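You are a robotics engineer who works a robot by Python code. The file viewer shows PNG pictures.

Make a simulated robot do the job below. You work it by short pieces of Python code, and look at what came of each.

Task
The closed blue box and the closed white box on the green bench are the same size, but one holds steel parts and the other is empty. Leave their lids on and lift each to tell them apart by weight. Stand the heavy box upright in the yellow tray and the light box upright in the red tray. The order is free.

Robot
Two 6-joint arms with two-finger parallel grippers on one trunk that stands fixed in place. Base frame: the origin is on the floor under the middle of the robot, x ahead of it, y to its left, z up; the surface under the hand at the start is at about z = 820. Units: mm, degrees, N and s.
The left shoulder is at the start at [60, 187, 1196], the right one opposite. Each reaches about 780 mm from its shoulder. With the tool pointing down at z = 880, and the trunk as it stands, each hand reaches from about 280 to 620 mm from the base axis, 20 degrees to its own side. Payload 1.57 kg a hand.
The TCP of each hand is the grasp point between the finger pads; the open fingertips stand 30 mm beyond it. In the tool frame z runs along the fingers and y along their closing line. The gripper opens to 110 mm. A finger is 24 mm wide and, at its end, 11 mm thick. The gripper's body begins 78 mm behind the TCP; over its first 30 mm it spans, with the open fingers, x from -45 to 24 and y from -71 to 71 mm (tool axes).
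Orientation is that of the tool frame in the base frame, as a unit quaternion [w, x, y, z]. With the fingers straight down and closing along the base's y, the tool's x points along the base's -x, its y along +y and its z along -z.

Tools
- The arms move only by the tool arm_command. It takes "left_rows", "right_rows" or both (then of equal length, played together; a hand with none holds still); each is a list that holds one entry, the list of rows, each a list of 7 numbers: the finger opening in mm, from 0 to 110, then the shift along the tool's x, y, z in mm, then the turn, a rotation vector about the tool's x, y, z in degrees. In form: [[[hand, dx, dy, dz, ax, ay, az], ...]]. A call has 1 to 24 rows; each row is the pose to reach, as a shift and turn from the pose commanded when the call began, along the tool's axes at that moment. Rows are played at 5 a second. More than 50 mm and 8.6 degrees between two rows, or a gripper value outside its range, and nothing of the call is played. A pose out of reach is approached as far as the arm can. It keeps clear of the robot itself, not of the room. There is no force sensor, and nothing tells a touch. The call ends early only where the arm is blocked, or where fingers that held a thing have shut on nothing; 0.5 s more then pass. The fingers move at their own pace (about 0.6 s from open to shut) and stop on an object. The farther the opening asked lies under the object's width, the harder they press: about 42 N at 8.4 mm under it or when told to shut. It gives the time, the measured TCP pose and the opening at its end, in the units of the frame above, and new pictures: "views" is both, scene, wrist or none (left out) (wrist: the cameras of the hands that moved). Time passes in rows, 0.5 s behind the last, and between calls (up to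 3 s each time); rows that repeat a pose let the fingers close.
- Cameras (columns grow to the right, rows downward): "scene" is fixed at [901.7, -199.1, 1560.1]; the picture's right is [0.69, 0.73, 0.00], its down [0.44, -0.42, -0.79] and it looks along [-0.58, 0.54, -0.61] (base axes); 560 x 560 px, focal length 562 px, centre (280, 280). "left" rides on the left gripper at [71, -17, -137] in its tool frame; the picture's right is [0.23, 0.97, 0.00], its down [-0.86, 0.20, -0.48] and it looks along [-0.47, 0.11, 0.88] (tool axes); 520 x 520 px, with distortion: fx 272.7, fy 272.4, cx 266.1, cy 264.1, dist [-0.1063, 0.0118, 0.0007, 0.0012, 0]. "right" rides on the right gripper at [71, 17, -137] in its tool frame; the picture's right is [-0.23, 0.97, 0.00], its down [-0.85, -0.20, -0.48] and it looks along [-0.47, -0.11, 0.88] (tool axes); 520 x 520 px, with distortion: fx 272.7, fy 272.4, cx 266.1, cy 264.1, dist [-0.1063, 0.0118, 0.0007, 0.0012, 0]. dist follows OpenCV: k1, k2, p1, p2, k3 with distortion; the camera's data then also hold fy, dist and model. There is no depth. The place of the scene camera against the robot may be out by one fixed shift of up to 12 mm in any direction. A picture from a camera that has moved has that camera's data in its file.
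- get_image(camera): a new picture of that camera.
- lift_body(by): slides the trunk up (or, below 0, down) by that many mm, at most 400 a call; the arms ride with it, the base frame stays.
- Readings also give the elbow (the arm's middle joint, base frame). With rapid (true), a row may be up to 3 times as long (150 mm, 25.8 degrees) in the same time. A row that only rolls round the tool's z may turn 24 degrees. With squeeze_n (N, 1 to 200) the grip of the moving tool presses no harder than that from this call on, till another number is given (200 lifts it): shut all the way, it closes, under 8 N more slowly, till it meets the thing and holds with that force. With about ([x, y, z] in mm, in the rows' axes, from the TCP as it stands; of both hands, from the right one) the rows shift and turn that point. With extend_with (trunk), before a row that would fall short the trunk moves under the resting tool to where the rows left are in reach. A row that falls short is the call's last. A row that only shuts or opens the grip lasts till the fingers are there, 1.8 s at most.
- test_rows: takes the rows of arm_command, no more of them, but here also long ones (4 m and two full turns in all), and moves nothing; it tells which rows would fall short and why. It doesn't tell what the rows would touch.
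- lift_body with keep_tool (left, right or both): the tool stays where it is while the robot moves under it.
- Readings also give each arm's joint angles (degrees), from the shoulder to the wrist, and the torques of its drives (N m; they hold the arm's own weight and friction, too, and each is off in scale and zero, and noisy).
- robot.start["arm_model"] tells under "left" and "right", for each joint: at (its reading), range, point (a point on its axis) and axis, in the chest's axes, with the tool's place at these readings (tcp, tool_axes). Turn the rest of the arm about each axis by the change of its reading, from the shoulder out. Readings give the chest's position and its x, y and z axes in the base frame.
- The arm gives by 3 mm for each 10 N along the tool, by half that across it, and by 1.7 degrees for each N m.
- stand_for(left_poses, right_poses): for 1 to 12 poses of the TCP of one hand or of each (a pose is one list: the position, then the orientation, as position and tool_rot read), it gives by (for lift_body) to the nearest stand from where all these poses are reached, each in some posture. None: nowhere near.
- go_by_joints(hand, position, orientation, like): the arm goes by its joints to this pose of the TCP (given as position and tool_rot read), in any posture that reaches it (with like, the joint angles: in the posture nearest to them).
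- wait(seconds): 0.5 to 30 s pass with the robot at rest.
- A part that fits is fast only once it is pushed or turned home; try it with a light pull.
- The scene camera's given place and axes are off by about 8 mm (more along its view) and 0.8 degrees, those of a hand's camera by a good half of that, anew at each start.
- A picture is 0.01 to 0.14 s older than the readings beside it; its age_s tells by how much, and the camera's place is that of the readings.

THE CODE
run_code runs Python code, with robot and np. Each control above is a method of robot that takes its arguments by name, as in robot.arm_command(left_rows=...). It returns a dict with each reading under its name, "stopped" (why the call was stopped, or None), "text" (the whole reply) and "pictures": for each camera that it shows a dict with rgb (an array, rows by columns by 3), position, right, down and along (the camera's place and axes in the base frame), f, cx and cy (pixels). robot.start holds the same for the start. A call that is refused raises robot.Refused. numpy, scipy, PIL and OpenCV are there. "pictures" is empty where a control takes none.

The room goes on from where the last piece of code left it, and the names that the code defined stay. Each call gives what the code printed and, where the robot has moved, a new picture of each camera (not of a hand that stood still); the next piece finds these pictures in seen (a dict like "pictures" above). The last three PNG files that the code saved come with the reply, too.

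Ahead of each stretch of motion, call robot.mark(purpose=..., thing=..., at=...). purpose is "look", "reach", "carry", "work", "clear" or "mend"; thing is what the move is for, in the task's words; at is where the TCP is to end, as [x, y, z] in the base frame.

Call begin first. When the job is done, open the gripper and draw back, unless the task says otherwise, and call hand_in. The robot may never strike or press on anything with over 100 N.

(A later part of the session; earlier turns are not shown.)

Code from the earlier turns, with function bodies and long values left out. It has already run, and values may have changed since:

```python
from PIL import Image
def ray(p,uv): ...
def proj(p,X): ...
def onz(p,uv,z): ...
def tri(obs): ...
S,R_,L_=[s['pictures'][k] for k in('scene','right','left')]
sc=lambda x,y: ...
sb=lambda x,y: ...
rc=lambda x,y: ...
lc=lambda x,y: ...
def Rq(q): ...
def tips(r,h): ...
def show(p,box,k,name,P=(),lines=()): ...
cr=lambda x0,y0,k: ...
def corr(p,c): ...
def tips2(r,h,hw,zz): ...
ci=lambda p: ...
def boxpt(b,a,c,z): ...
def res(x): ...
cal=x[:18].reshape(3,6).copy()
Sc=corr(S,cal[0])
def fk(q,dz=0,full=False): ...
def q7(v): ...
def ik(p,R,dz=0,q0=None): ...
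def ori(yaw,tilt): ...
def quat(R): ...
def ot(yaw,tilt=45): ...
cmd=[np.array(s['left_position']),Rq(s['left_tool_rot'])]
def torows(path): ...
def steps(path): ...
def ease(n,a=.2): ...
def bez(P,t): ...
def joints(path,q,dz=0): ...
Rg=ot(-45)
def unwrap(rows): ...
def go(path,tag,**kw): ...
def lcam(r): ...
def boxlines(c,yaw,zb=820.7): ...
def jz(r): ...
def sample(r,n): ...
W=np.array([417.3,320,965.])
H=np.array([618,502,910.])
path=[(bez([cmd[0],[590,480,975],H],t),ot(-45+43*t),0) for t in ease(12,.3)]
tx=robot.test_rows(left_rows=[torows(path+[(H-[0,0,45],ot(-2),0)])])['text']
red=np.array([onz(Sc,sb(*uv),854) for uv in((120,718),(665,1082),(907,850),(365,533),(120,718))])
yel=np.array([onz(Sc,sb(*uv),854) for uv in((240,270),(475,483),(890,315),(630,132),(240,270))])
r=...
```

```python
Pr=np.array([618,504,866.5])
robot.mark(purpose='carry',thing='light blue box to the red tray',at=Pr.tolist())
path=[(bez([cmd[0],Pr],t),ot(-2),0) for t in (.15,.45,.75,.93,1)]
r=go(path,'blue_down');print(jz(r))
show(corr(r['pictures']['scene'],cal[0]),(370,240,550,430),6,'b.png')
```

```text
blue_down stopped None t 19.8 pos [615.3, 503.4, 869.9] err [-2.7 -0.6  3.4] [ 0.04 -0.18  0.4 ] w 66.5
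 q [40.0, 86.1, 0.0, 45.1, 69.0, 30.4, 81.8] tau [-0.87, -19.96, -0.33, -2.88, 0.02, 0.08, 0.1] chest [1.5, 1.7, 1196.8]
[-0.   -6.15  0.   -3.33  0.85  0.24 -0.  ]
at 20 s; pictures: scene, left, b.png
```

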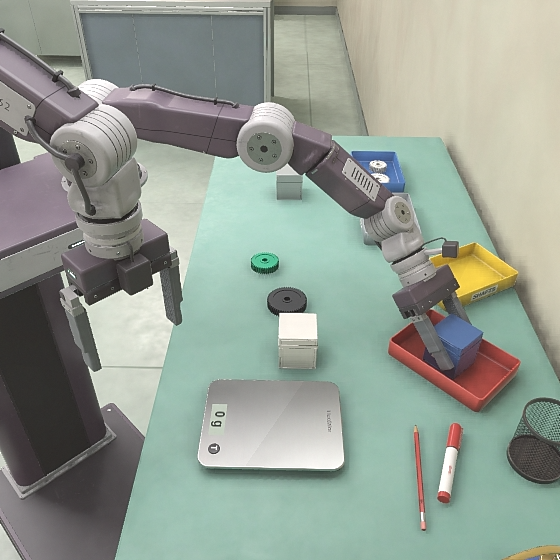

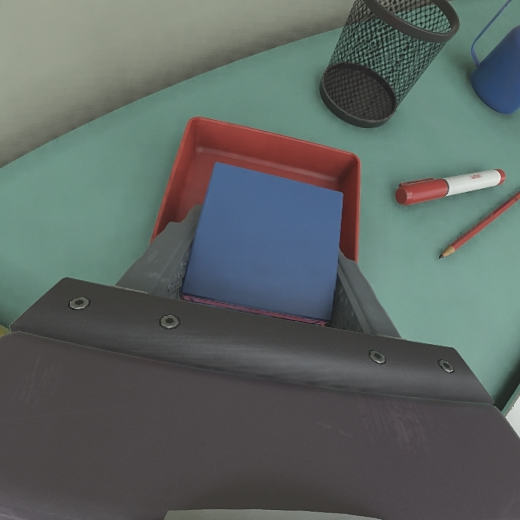

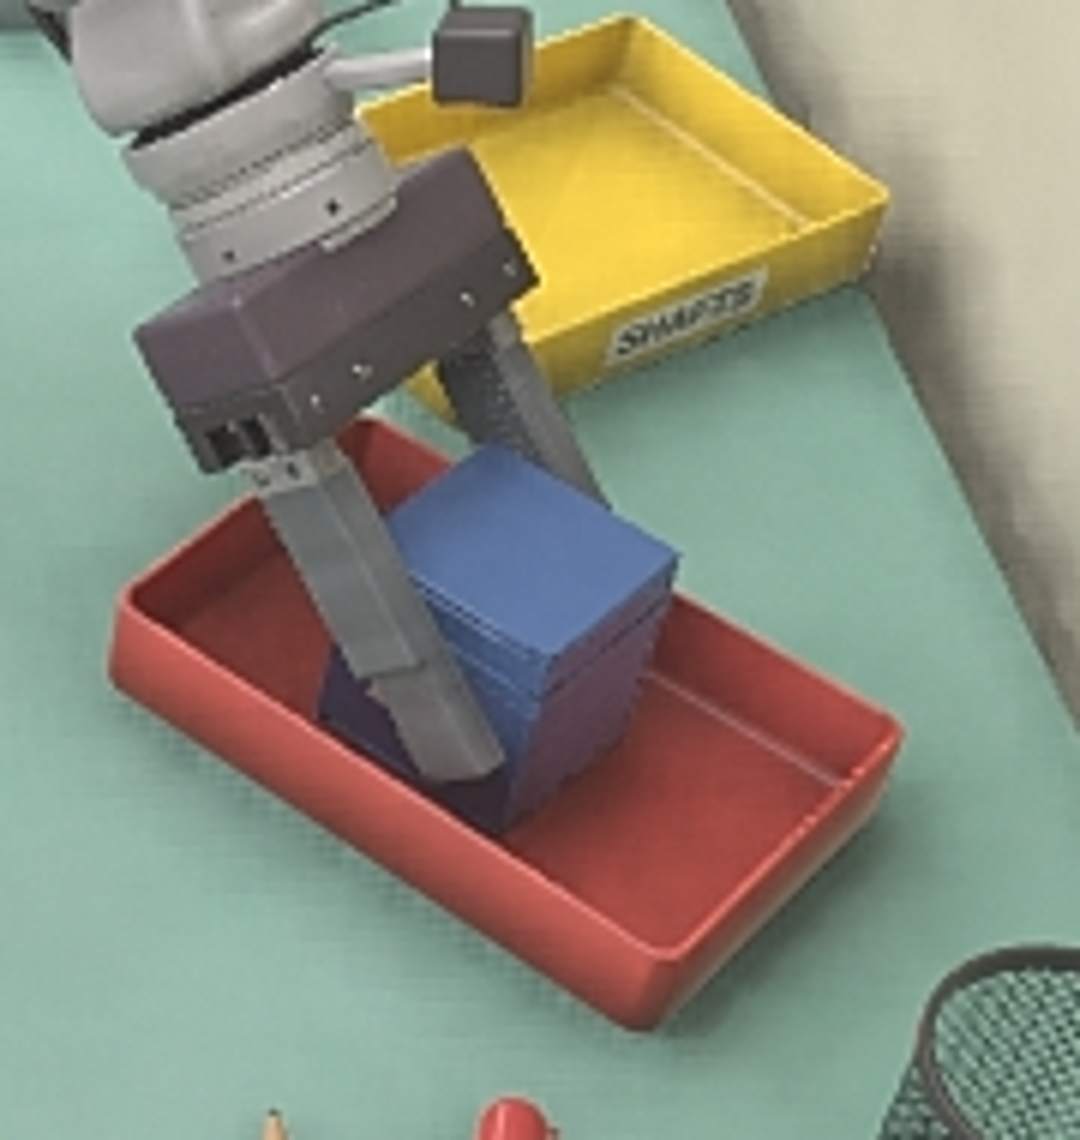

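```python
Rr=ot(-2);B=Pr-55*Rr[:,2]+[0,0,35]
robot.mark(purpose='clear',thing='blue box',at=B.tolist())
path=[(Pr,Rr,86)]+[(bez([Pr,B],t),Rr,86) for t in (.12,.38,.7,1)]
r=go(path,'blue_clear')
Gw=np.array([417.3,320,865.]);prew=Gw-60*Rg[:,2]+[0,0,27]
if r['stopped'] is None and r['left_gripper_width']>80:
    path=[(bez([cmd[0],[440,410,985],prew],t),ot(-2-43*t),86+12*t) for t in ease(10,.25)]
    robot.mark(purpose='reach',thing='white box',at=Gw.tolist())
    r=go(path,'white_pre');print(jz(r))
    show(lcam(r),(150,130,370,330),5,'a.png',(),boxlines(Gw[:2],45))
```

```text
blue_clear stopped None t 21.6 pos [578.2, 500.7, 942.0] err [-0.93 -4.66  1.61] [-0.02 -0.07  0.25] w 85.7
 q [42.7, 66.6, 0.0, 71.4, 79.3, 30.3, 67.7] tau [-0.3, -22.01, -0.29, -4.58, 0.44, 0.46, 0.08] chest [2.4, 1.0, 1195.2]
white_pre stopped None t 24.7 pos [386.3, 348.0, 934.3] err [-1.   -2.   -0.13] [-0.11 -0.1   0.31] w 96.9
 q [54.1, 52.8, 0.0, 112.1, 67.5, 49.2, 19.8] tau [-0.89, -17.73, -0.25, -1.82, 0.16, 0.86, 0.09] chest [0.9, 1.7, 1195.3]
[-0.   -3.13  0.   -0.7   0.43  1.59 -0.  ]
at 25 s; pictures: scene, left, a.png
```

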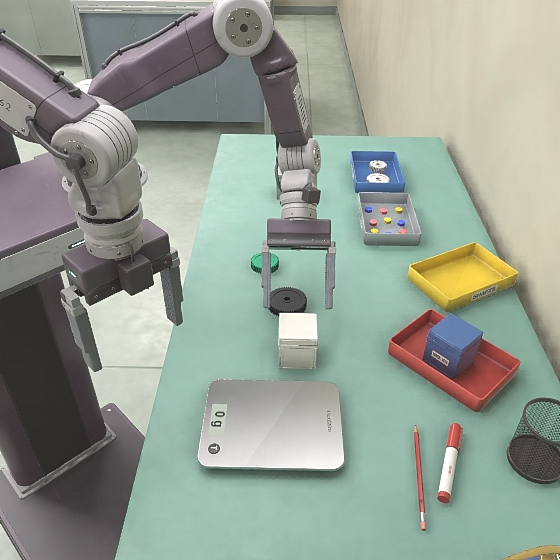

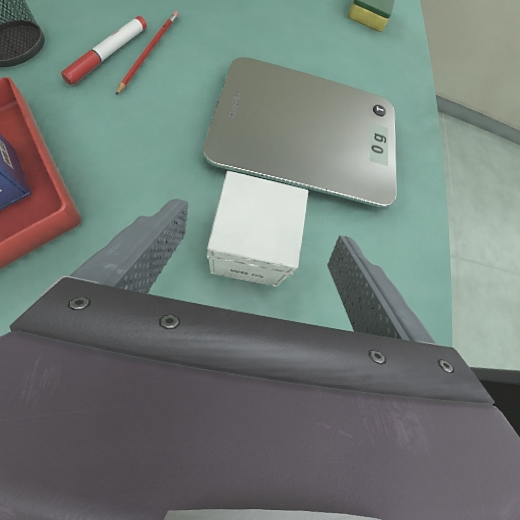

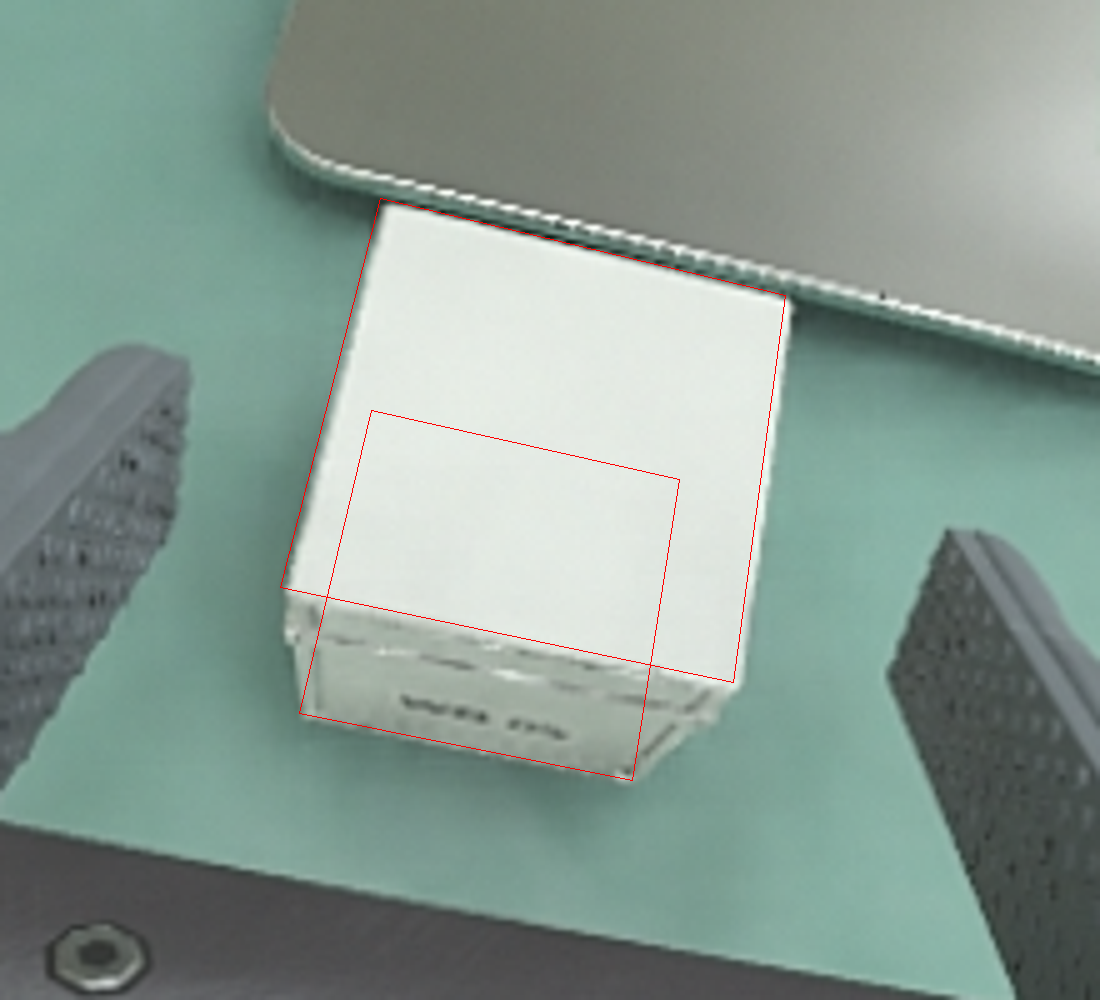

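```python
Gw=np.array([419,318.7,865.])
robot.mark(purpose='reach',thing='white box',at=Gw.tolist())
path=[(bez([cmd[0],Gw],t),Rg,97-6*t) for t in ease(6,.3)]+[(Gw,Rg,0)]
r=go(path,'white_grip',squeeze_n=42);rg_w=r
if r['stopped'] is None and 62<r['left_gripper_width']<70:
    U=Gw+[0,0,65]
    robot.mark(purpose='carry',thing='white box',at=U.tolist())
    r=go([(bez([cmd[0],U],t),Rg,0) for t in ease(6,.35)],'white_up');Tw=sample(r,2);print(jz(r))
    show(corr(r['pictures']['scene'],cal[0]),(220,220,400,380),6,'a.png')
    Image.fromarray(np.hstack([a['pictures']['left']['rgb'][140:340,160:370] for a in (rg_w,r)])).resize((1260,600)).save('b.png')
```

```text
white_grip stopped None t 27.1 pos [417.5, 317.9, 867.0] err [-1.5 -0.8  2. ] [-0.01 -0.19 -0.02] w 66.7
 q [46.9, 65.7, 0.0, 106.1, 80.2, 45.9, 11.2] tau [-0.75, -18.08, -0.28, -1.66, 0.28, 0.81, 0.09] chest [0.9, 1.5, 1195.3]
white_up stopped None t 28.7 pos [419.0, 316.4, 932.1] err [ 0.  -2.3  2.1] [-0.06 -0.05 -0.08] w 66.7
 q [46.7, 53.2, 0.0, 112.6, 74.9, 47.2, 19.3] tau [-1.3, -18.3, -0.25, -1.74, 0.48, 1.22, 0.02] chest [1.2, 1.8, 1195.3]
[[ -1.3  -18.3   -0.25  -1.74   0.48   1.22   0.02]
 [ -0.79 -17.81  -0.25  -2.08   0.36   1.16   0.04]
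 [ -0.8  -18.31  -0.26  -1.97   0.37   1.18   0.05]] 
mean [ -0.96 -18.14  -0.25  -1.93   0.4    1.19   0.04] sd [0.29 0.29 0.01 0.17 0.07 0.03 0.02]
[-0.   -3.32  0.   -0.88  0.41  1.59 -0.  ]
at 30 s; pictures: scene, left, a.png, b.png
```

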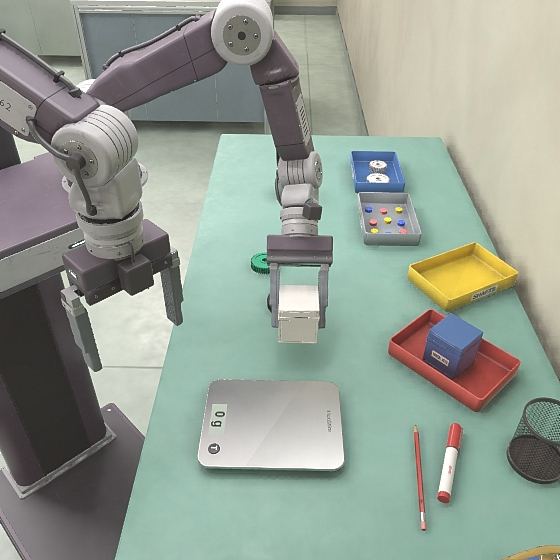

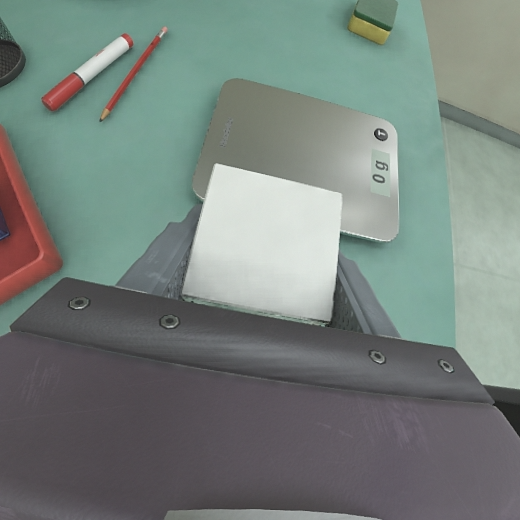

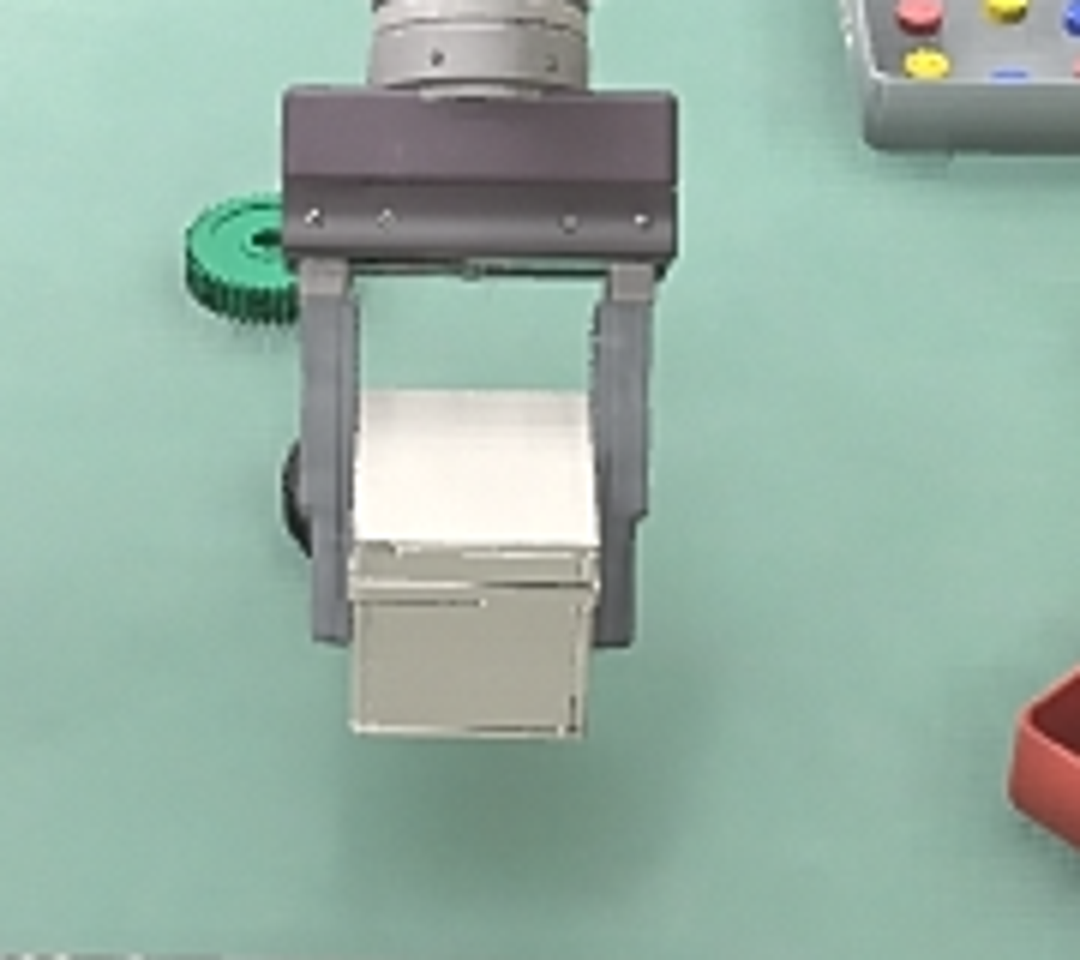

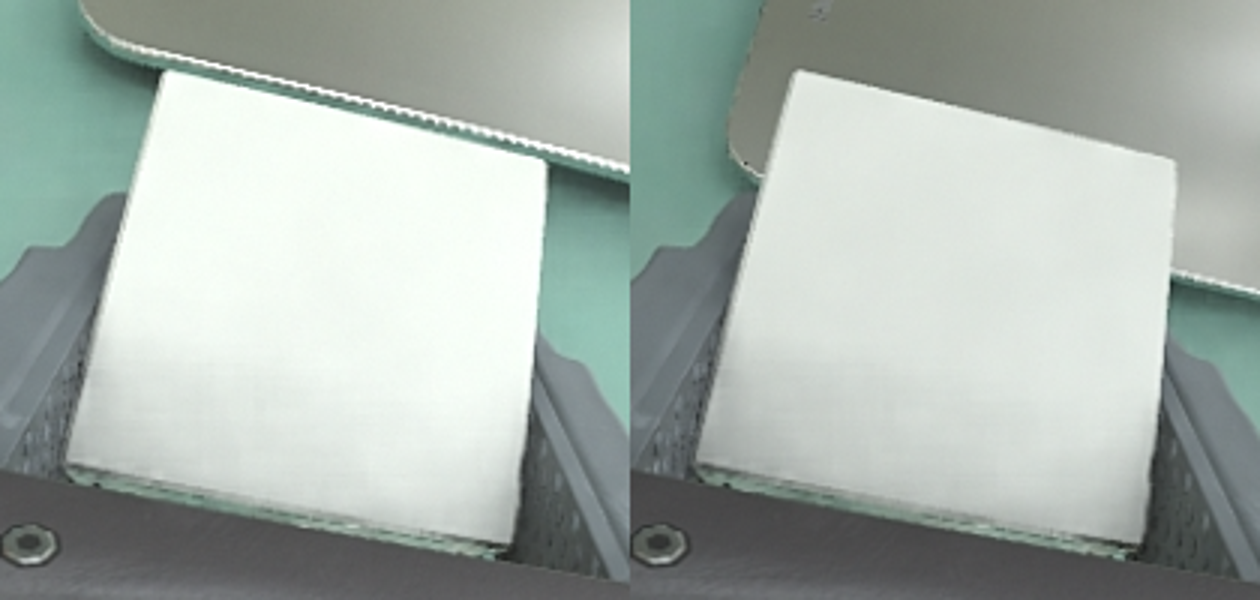

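```python
H=np.array([496,705,912.]);Ry=ot(38)
path=[(bez([cmd[0],[425,420,975],[485,680,975],H],t),ot(-45+83*t),0) for t in ease(17,.25)]
print(steps(path).max(0));joints(path,r['left_joint angles'])
# clearance of the held box and hand from the blue box
for p,R,g in path:
    Q=np.array([p+R@np.array(v) for v in [(x,y,z) for x in(-12,12) for y in(-50,50) for z in(30,-78)]+[(x,y,-78) for x in(-45,24) for y in(-71,71)]])
    print(round(min(np.linalg.norm(Q[:,:2]-[616,503],axis=1).min()-47,np.linalg.norm(p[:2]-[616,503])-94)),end=' ')
tx=robot.test_rows(left_rows=[torows(path+[(H-[0,0,46],Ry,0)])])['text'];print(tx)
if 'every row' in tx:
    robot.mark(purpose='carry',thing='heavy white box to the yellow tray',at=[496,705,868])
    r=go(path,'white_over_yel')
    show(lcam(r),(0,0,520,520),2,'a.png',(),[red,yel])
    show(corr(r['pictures']['scene'],cal[0]),(380,180,540,340),7,'b.png',(),boxlines(H[:2],38,823)[:1]+boxlines(H[:2],38,867.7))
```

```text
[39.55  6.5 ]
[419.18 321.54 931.23] [ 47.  54. 111.  74.  47.  21.] 0.0
[419.88 330.53 934.79] [ 48.  53. 111.  75.  47.  21.] 0.0
[421.55 346.96 940.26] [ 50.  52. 111.  76.  47.  23.] 0.0
[424.85 372.61 946.91] [ 52.  52. 110.  77.  46.  26.] 0.0
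[430.14 407.07 953.39] [ 54.  52. 107.  78.  45.  30.] 0.0
[436.56 444.1  958.07] [ 56.  52. 103.  79.  44.  35.] 0.0
[443.82 482.56 960.88] [57. 54. 98. 79. 43. 41.] 0.0
[451.62 521.32 961.78] [58. 56. 92. 79. 41. 48.] 0.0
[459.66 559.25 960.72] [59. 59. 85. 78. 38. 55.] 0.0
[467.64 595.2  957.65] [59. 62. 77. 77. 35. 63.] 0.0
[475.26 628.05 952.51] [58. 66. 70. 75. 32. 72.] 0.0
[482.24 656.65 945.25] [58. 70. 62. 71. 28. 82.] 0.0
[488.27 679.87 935.82] [57. 74. 55. 66. 24. 93.] 0.0
[492.31 694.15 926.39] [ 56.  78.  49.  59.  20. 104.] 0.0
[494.59 701.3  918.71] [ 55.  80.  46.  54.  17. 113.] 0.0
[495.68 704.25 913.73] [ 54.  81.  45.  50.  16. 119.] 0.0
[496. 705. 912.] [ 54.  82.  44.  48.  15. 121.] 0.0
156 154 148 127 104 89 79 71 72 75 83 100 116 116 116 115 115 every row is in reach
white_over_yel stopped None t 34.0 pos [494.5, 703.2, 912.8] err [-1.5 -1.8  0.8] [-0.21 -0.01  0.33] w 66.7
 q [53.9, 79.2, 0.0, 49.1, 55.4, 13.5, 114.2] tau [-0.81, -26.95, -0.3, -5.8, 0.2, -0.38, 0.06] chest [1.5, 3.1, 1195.4]
at 34 s; pictures: scene, left, a.png, b.png
```

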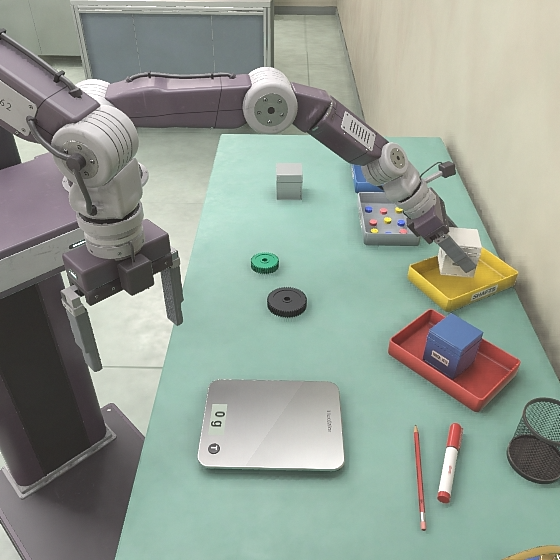

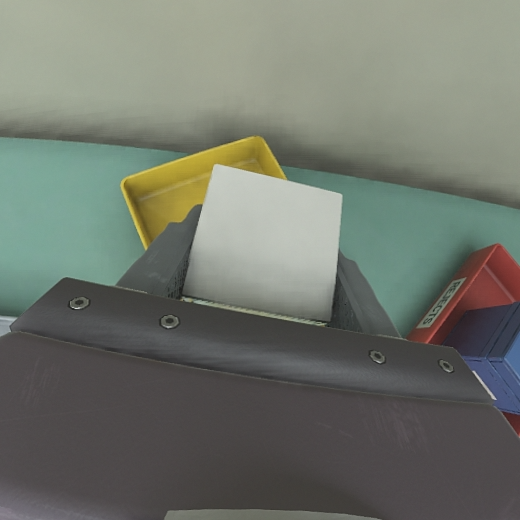

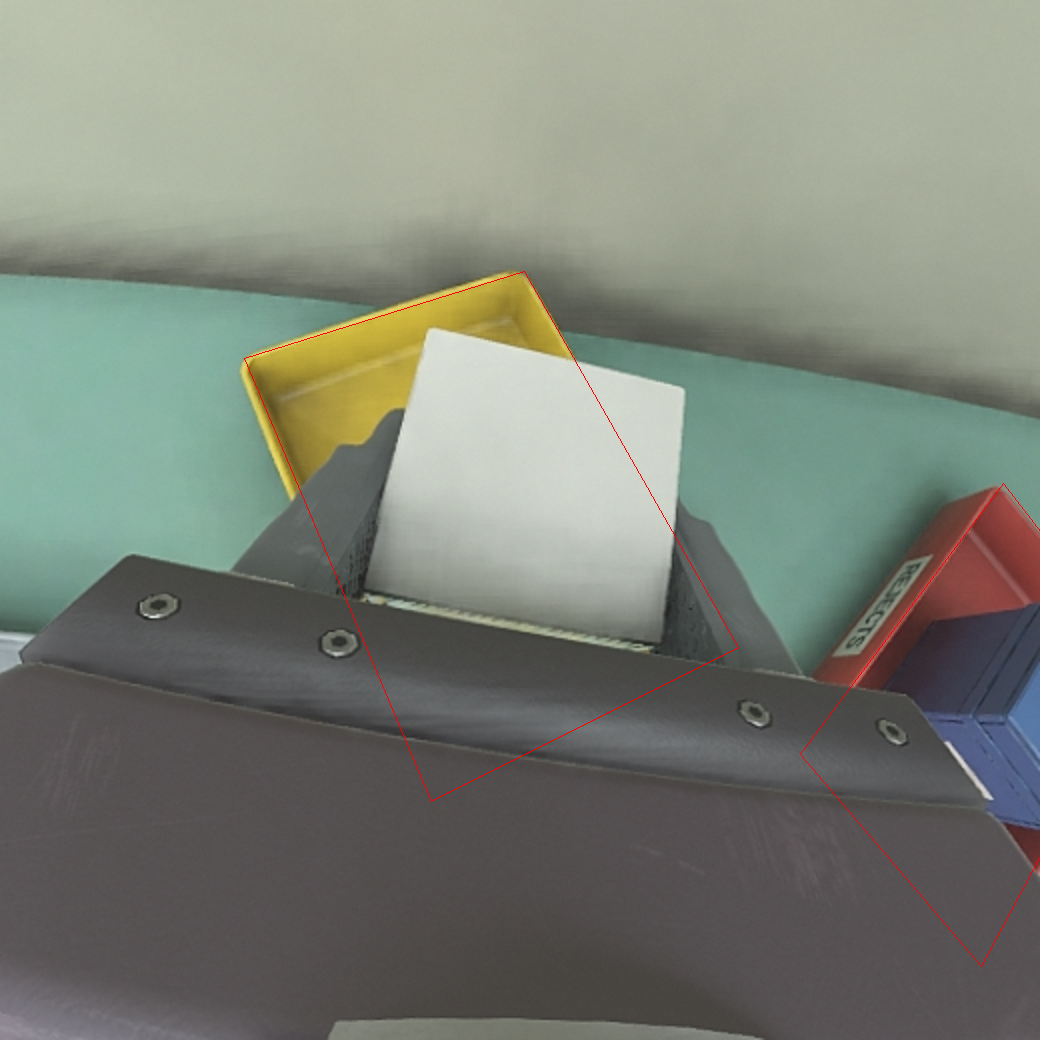

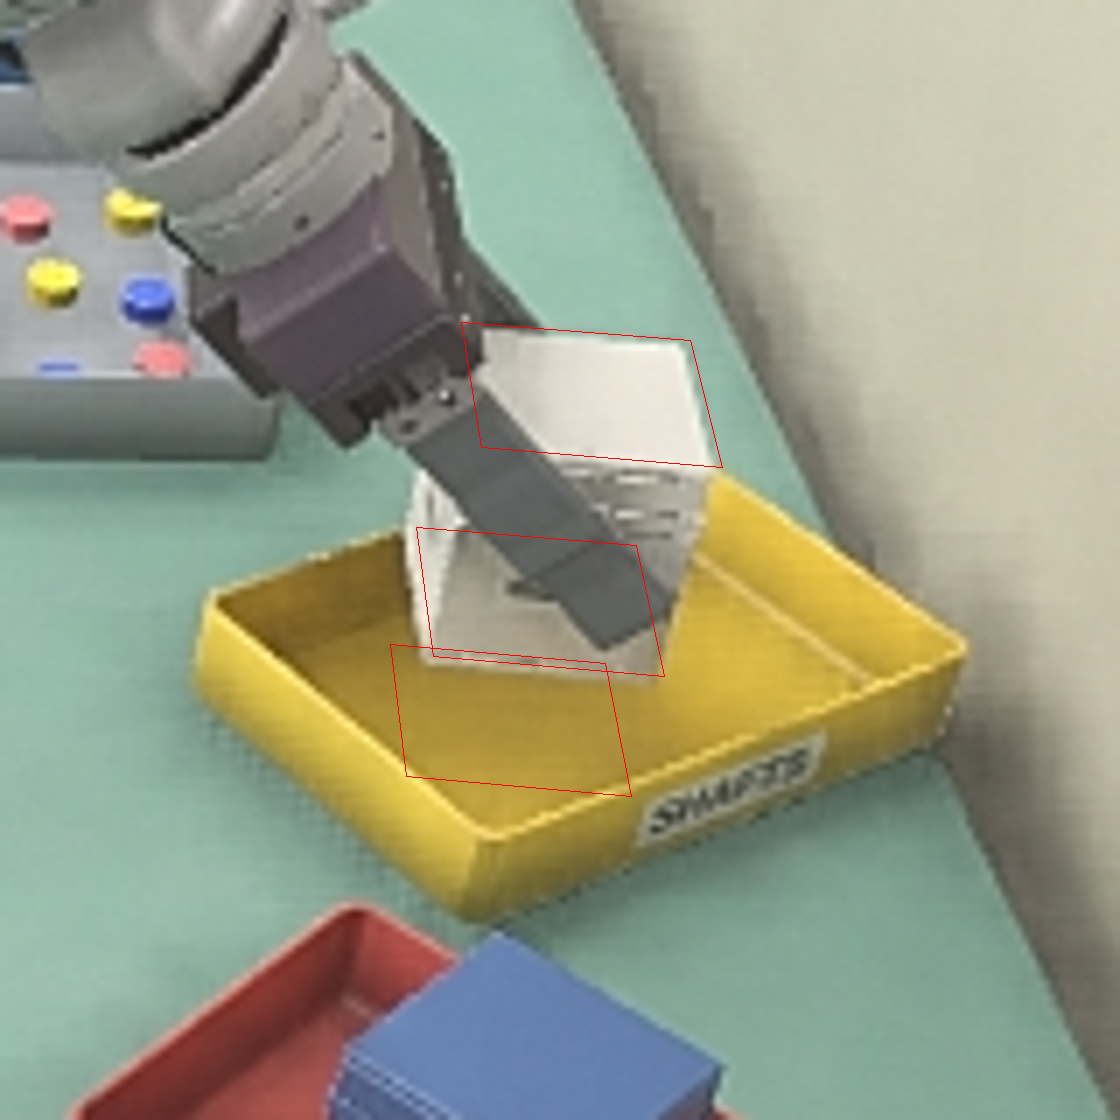

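```python
Py=np.array([494.5,706,867.5])
robot.mark(purpose='carry',thing='heavy white box to the yellow tray',at=Py.tolist())
path=[(bez([cmd[0],Py],t),Ry,0) for t in (.15,.45,.75,.93,1)]
r=go(path,'white_down');print(jz(r))
show(corr(r['pictures']['scene'],cal[0]),(380,180,540,340),7,'b.png')
```

```text
white_down stopped None t 35.3 pos [491.2, 705.3, 869.9] err [-3.3 -0.7  2.4] [ 0.08 -0.06  0.33] w 66.7
 q [54.2, 88.0, 0.0, 40.1, 55.6, 13.5, 113.8] tau [-1.41, -22.42, -0.29, -4.69, 0.17, -0.07, 0.15] chest [1.2, 1.1, 1196.5]
[-0.   -6.59  0.   -3.77  0.36 -0.69 -0.  ]
at 35 s; pictures: scene, left, b.png
```

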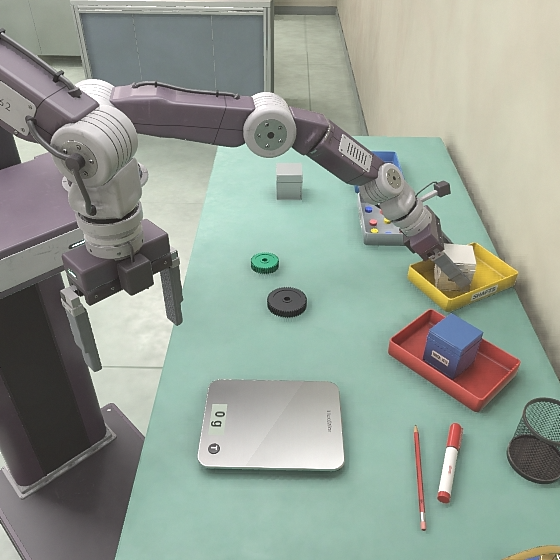

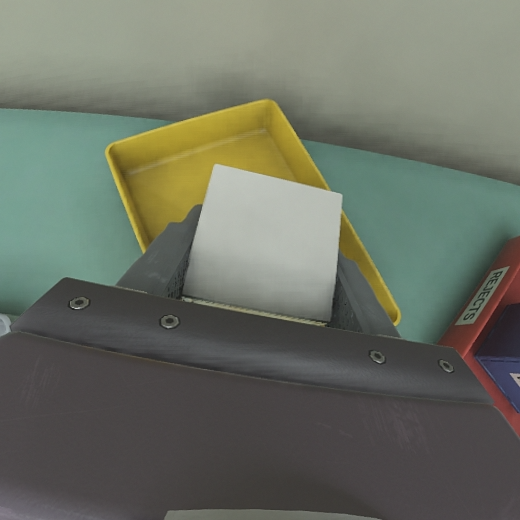

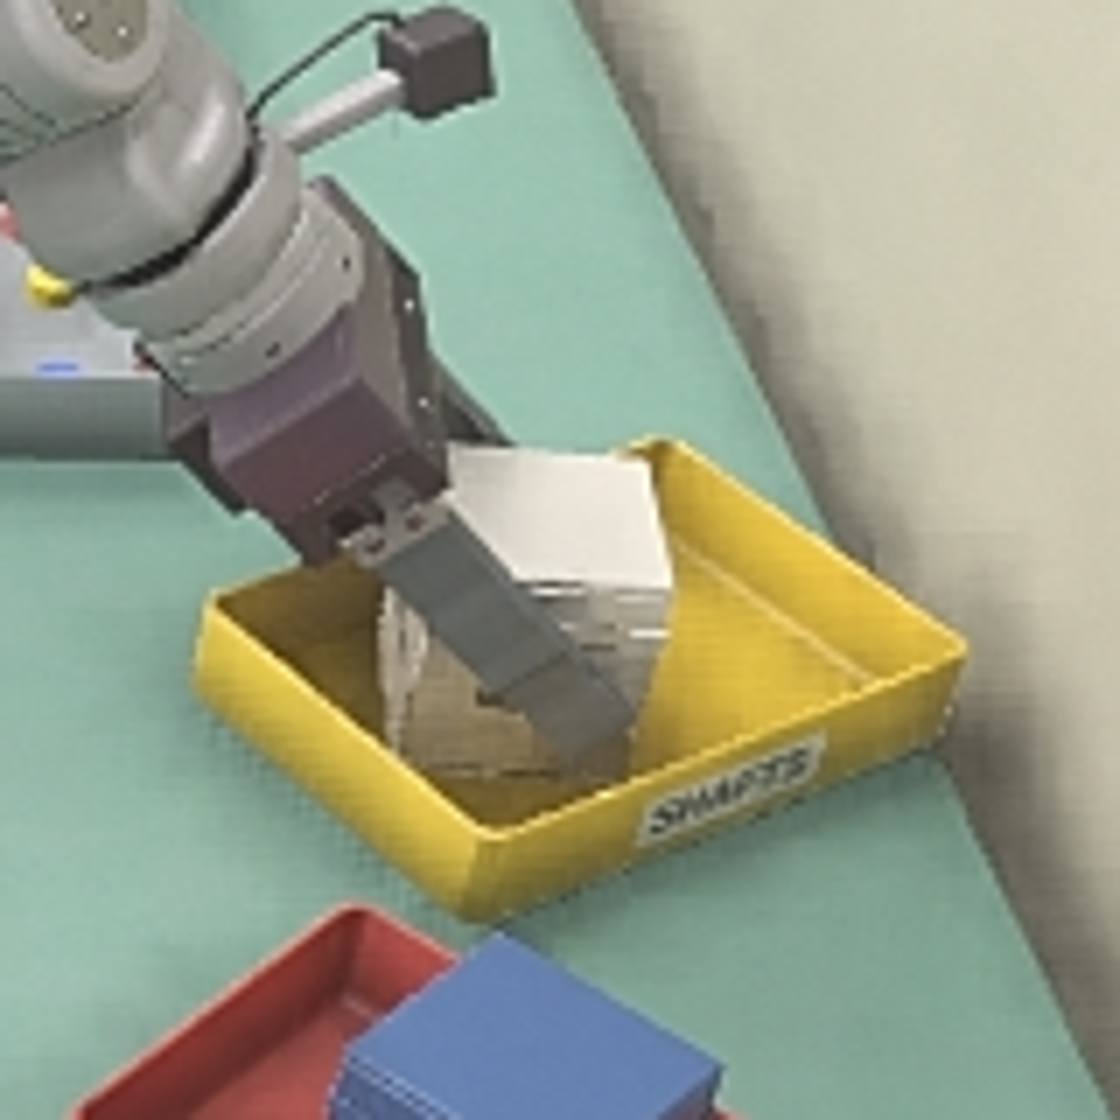

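```python
B=Py-110*Ry[:,2]+[0,0,70]
path=[(Py,Ry,81)]+[(bez([Py,B],t),Ry,81 if t<.55 else 110) for t in ease(7,.3)]
joints(path,r['left_joint angles'])
tx=robot.test_rows(left_rows=[torows(path)])['text'];print(tx)
if 'every row' in tx:
    robot.mark(purpose='clear',thing='white box',at=B.tolist())
    r=go(path,'white_clear')
    show(corr(r['pictures']['scene'],cal[0]),(370,220,550,430),6,'a.png')
    Image.fromarray(np.hstack([S['rgb'],r['pictures']['scene']['rgb']])).resize((1680,840),Image.BICUBIC).save('b.png')
```

```text
[494.5 706.  867.5] [ 54.  92.  33.  45.  16. 125.] 0.0
[491.52 703.68 874.67] [ 54.  88.  39.  52.  14. 117.] 0.0
[482.6 696.7 896.2] [55. 80. 52. 71. 12. 98.] 0.0
[470.1  686.94 926.33] [55. 72. 64. 87. 12. 81.] 0.0
[457.61 677.17 956.46] [56. 64. 73. 95. 12. 72.] 0.0
[445.11 667.41 986.59] [56. 57. 81. 97. 13. 70.] 0.0
[ 436.18  660.44 1008.11] [57. 52. 85. 95. 13. 71.] 0.0
[ 433.21  658.11 1015.28] [57. 51. 87. 95. 13. 72.] 0.0
every row is in reach
white_clear stopped None t 37.6 pos [429.8, 655.1, 1017.8] err [-3.41 -3.01  2.52] [0.1  0.15 0.08] w 109.4
 q [57.0, 49.3, 0.0, 89.1, 98.0, 13.4, 68.0] tau [-0.69, -19.82, -0.25, -4.81, 0.12, 0.42, 0.08] chest [1.2, 1.3, 1196.4]
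at 38 s; pictures: scene, left, a.png, b.png
```

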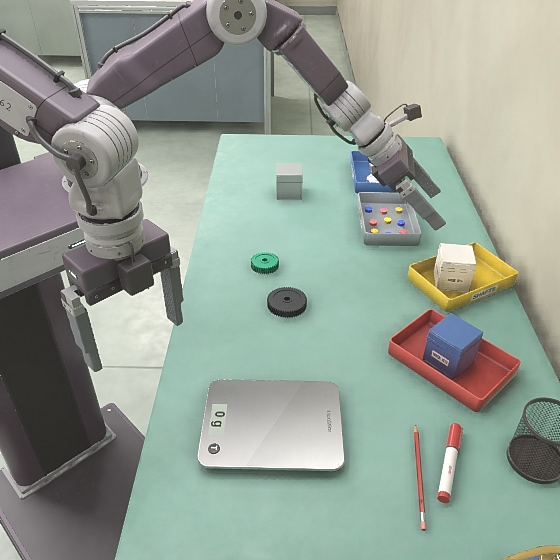

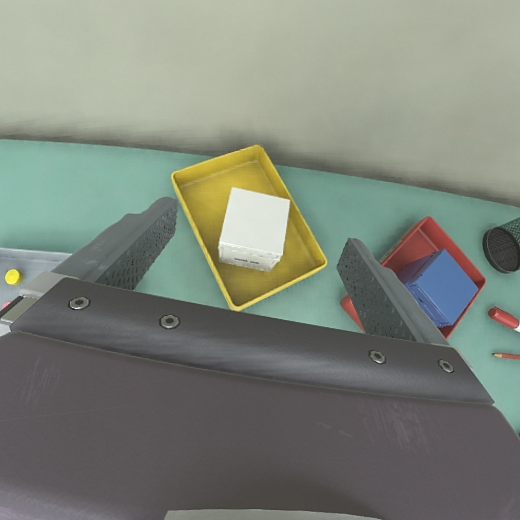

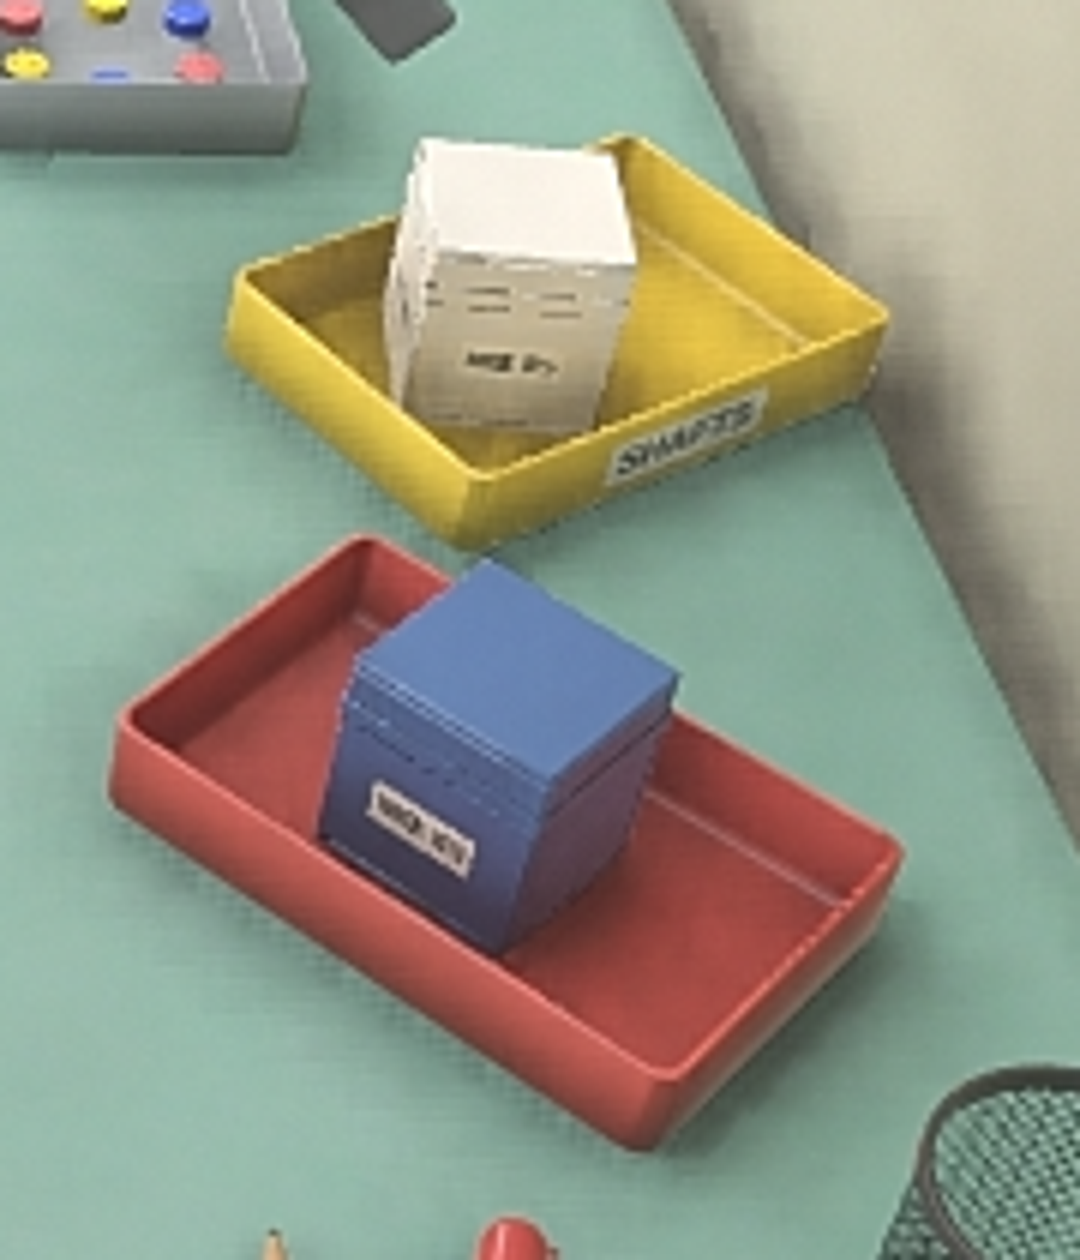

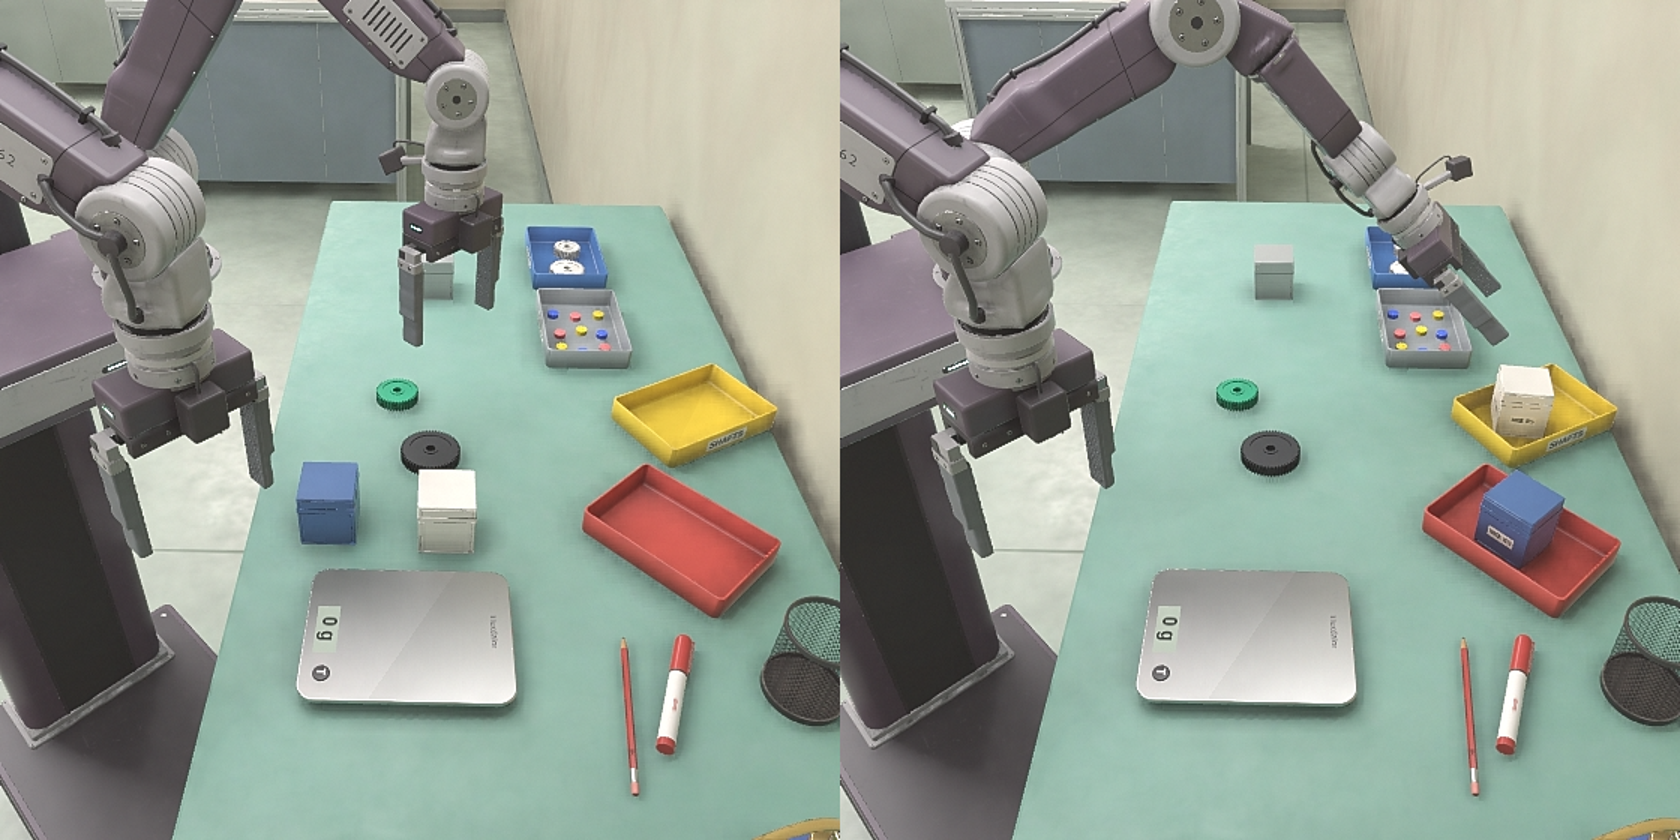

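Request:
hand_in()

```text
Handed in.
```

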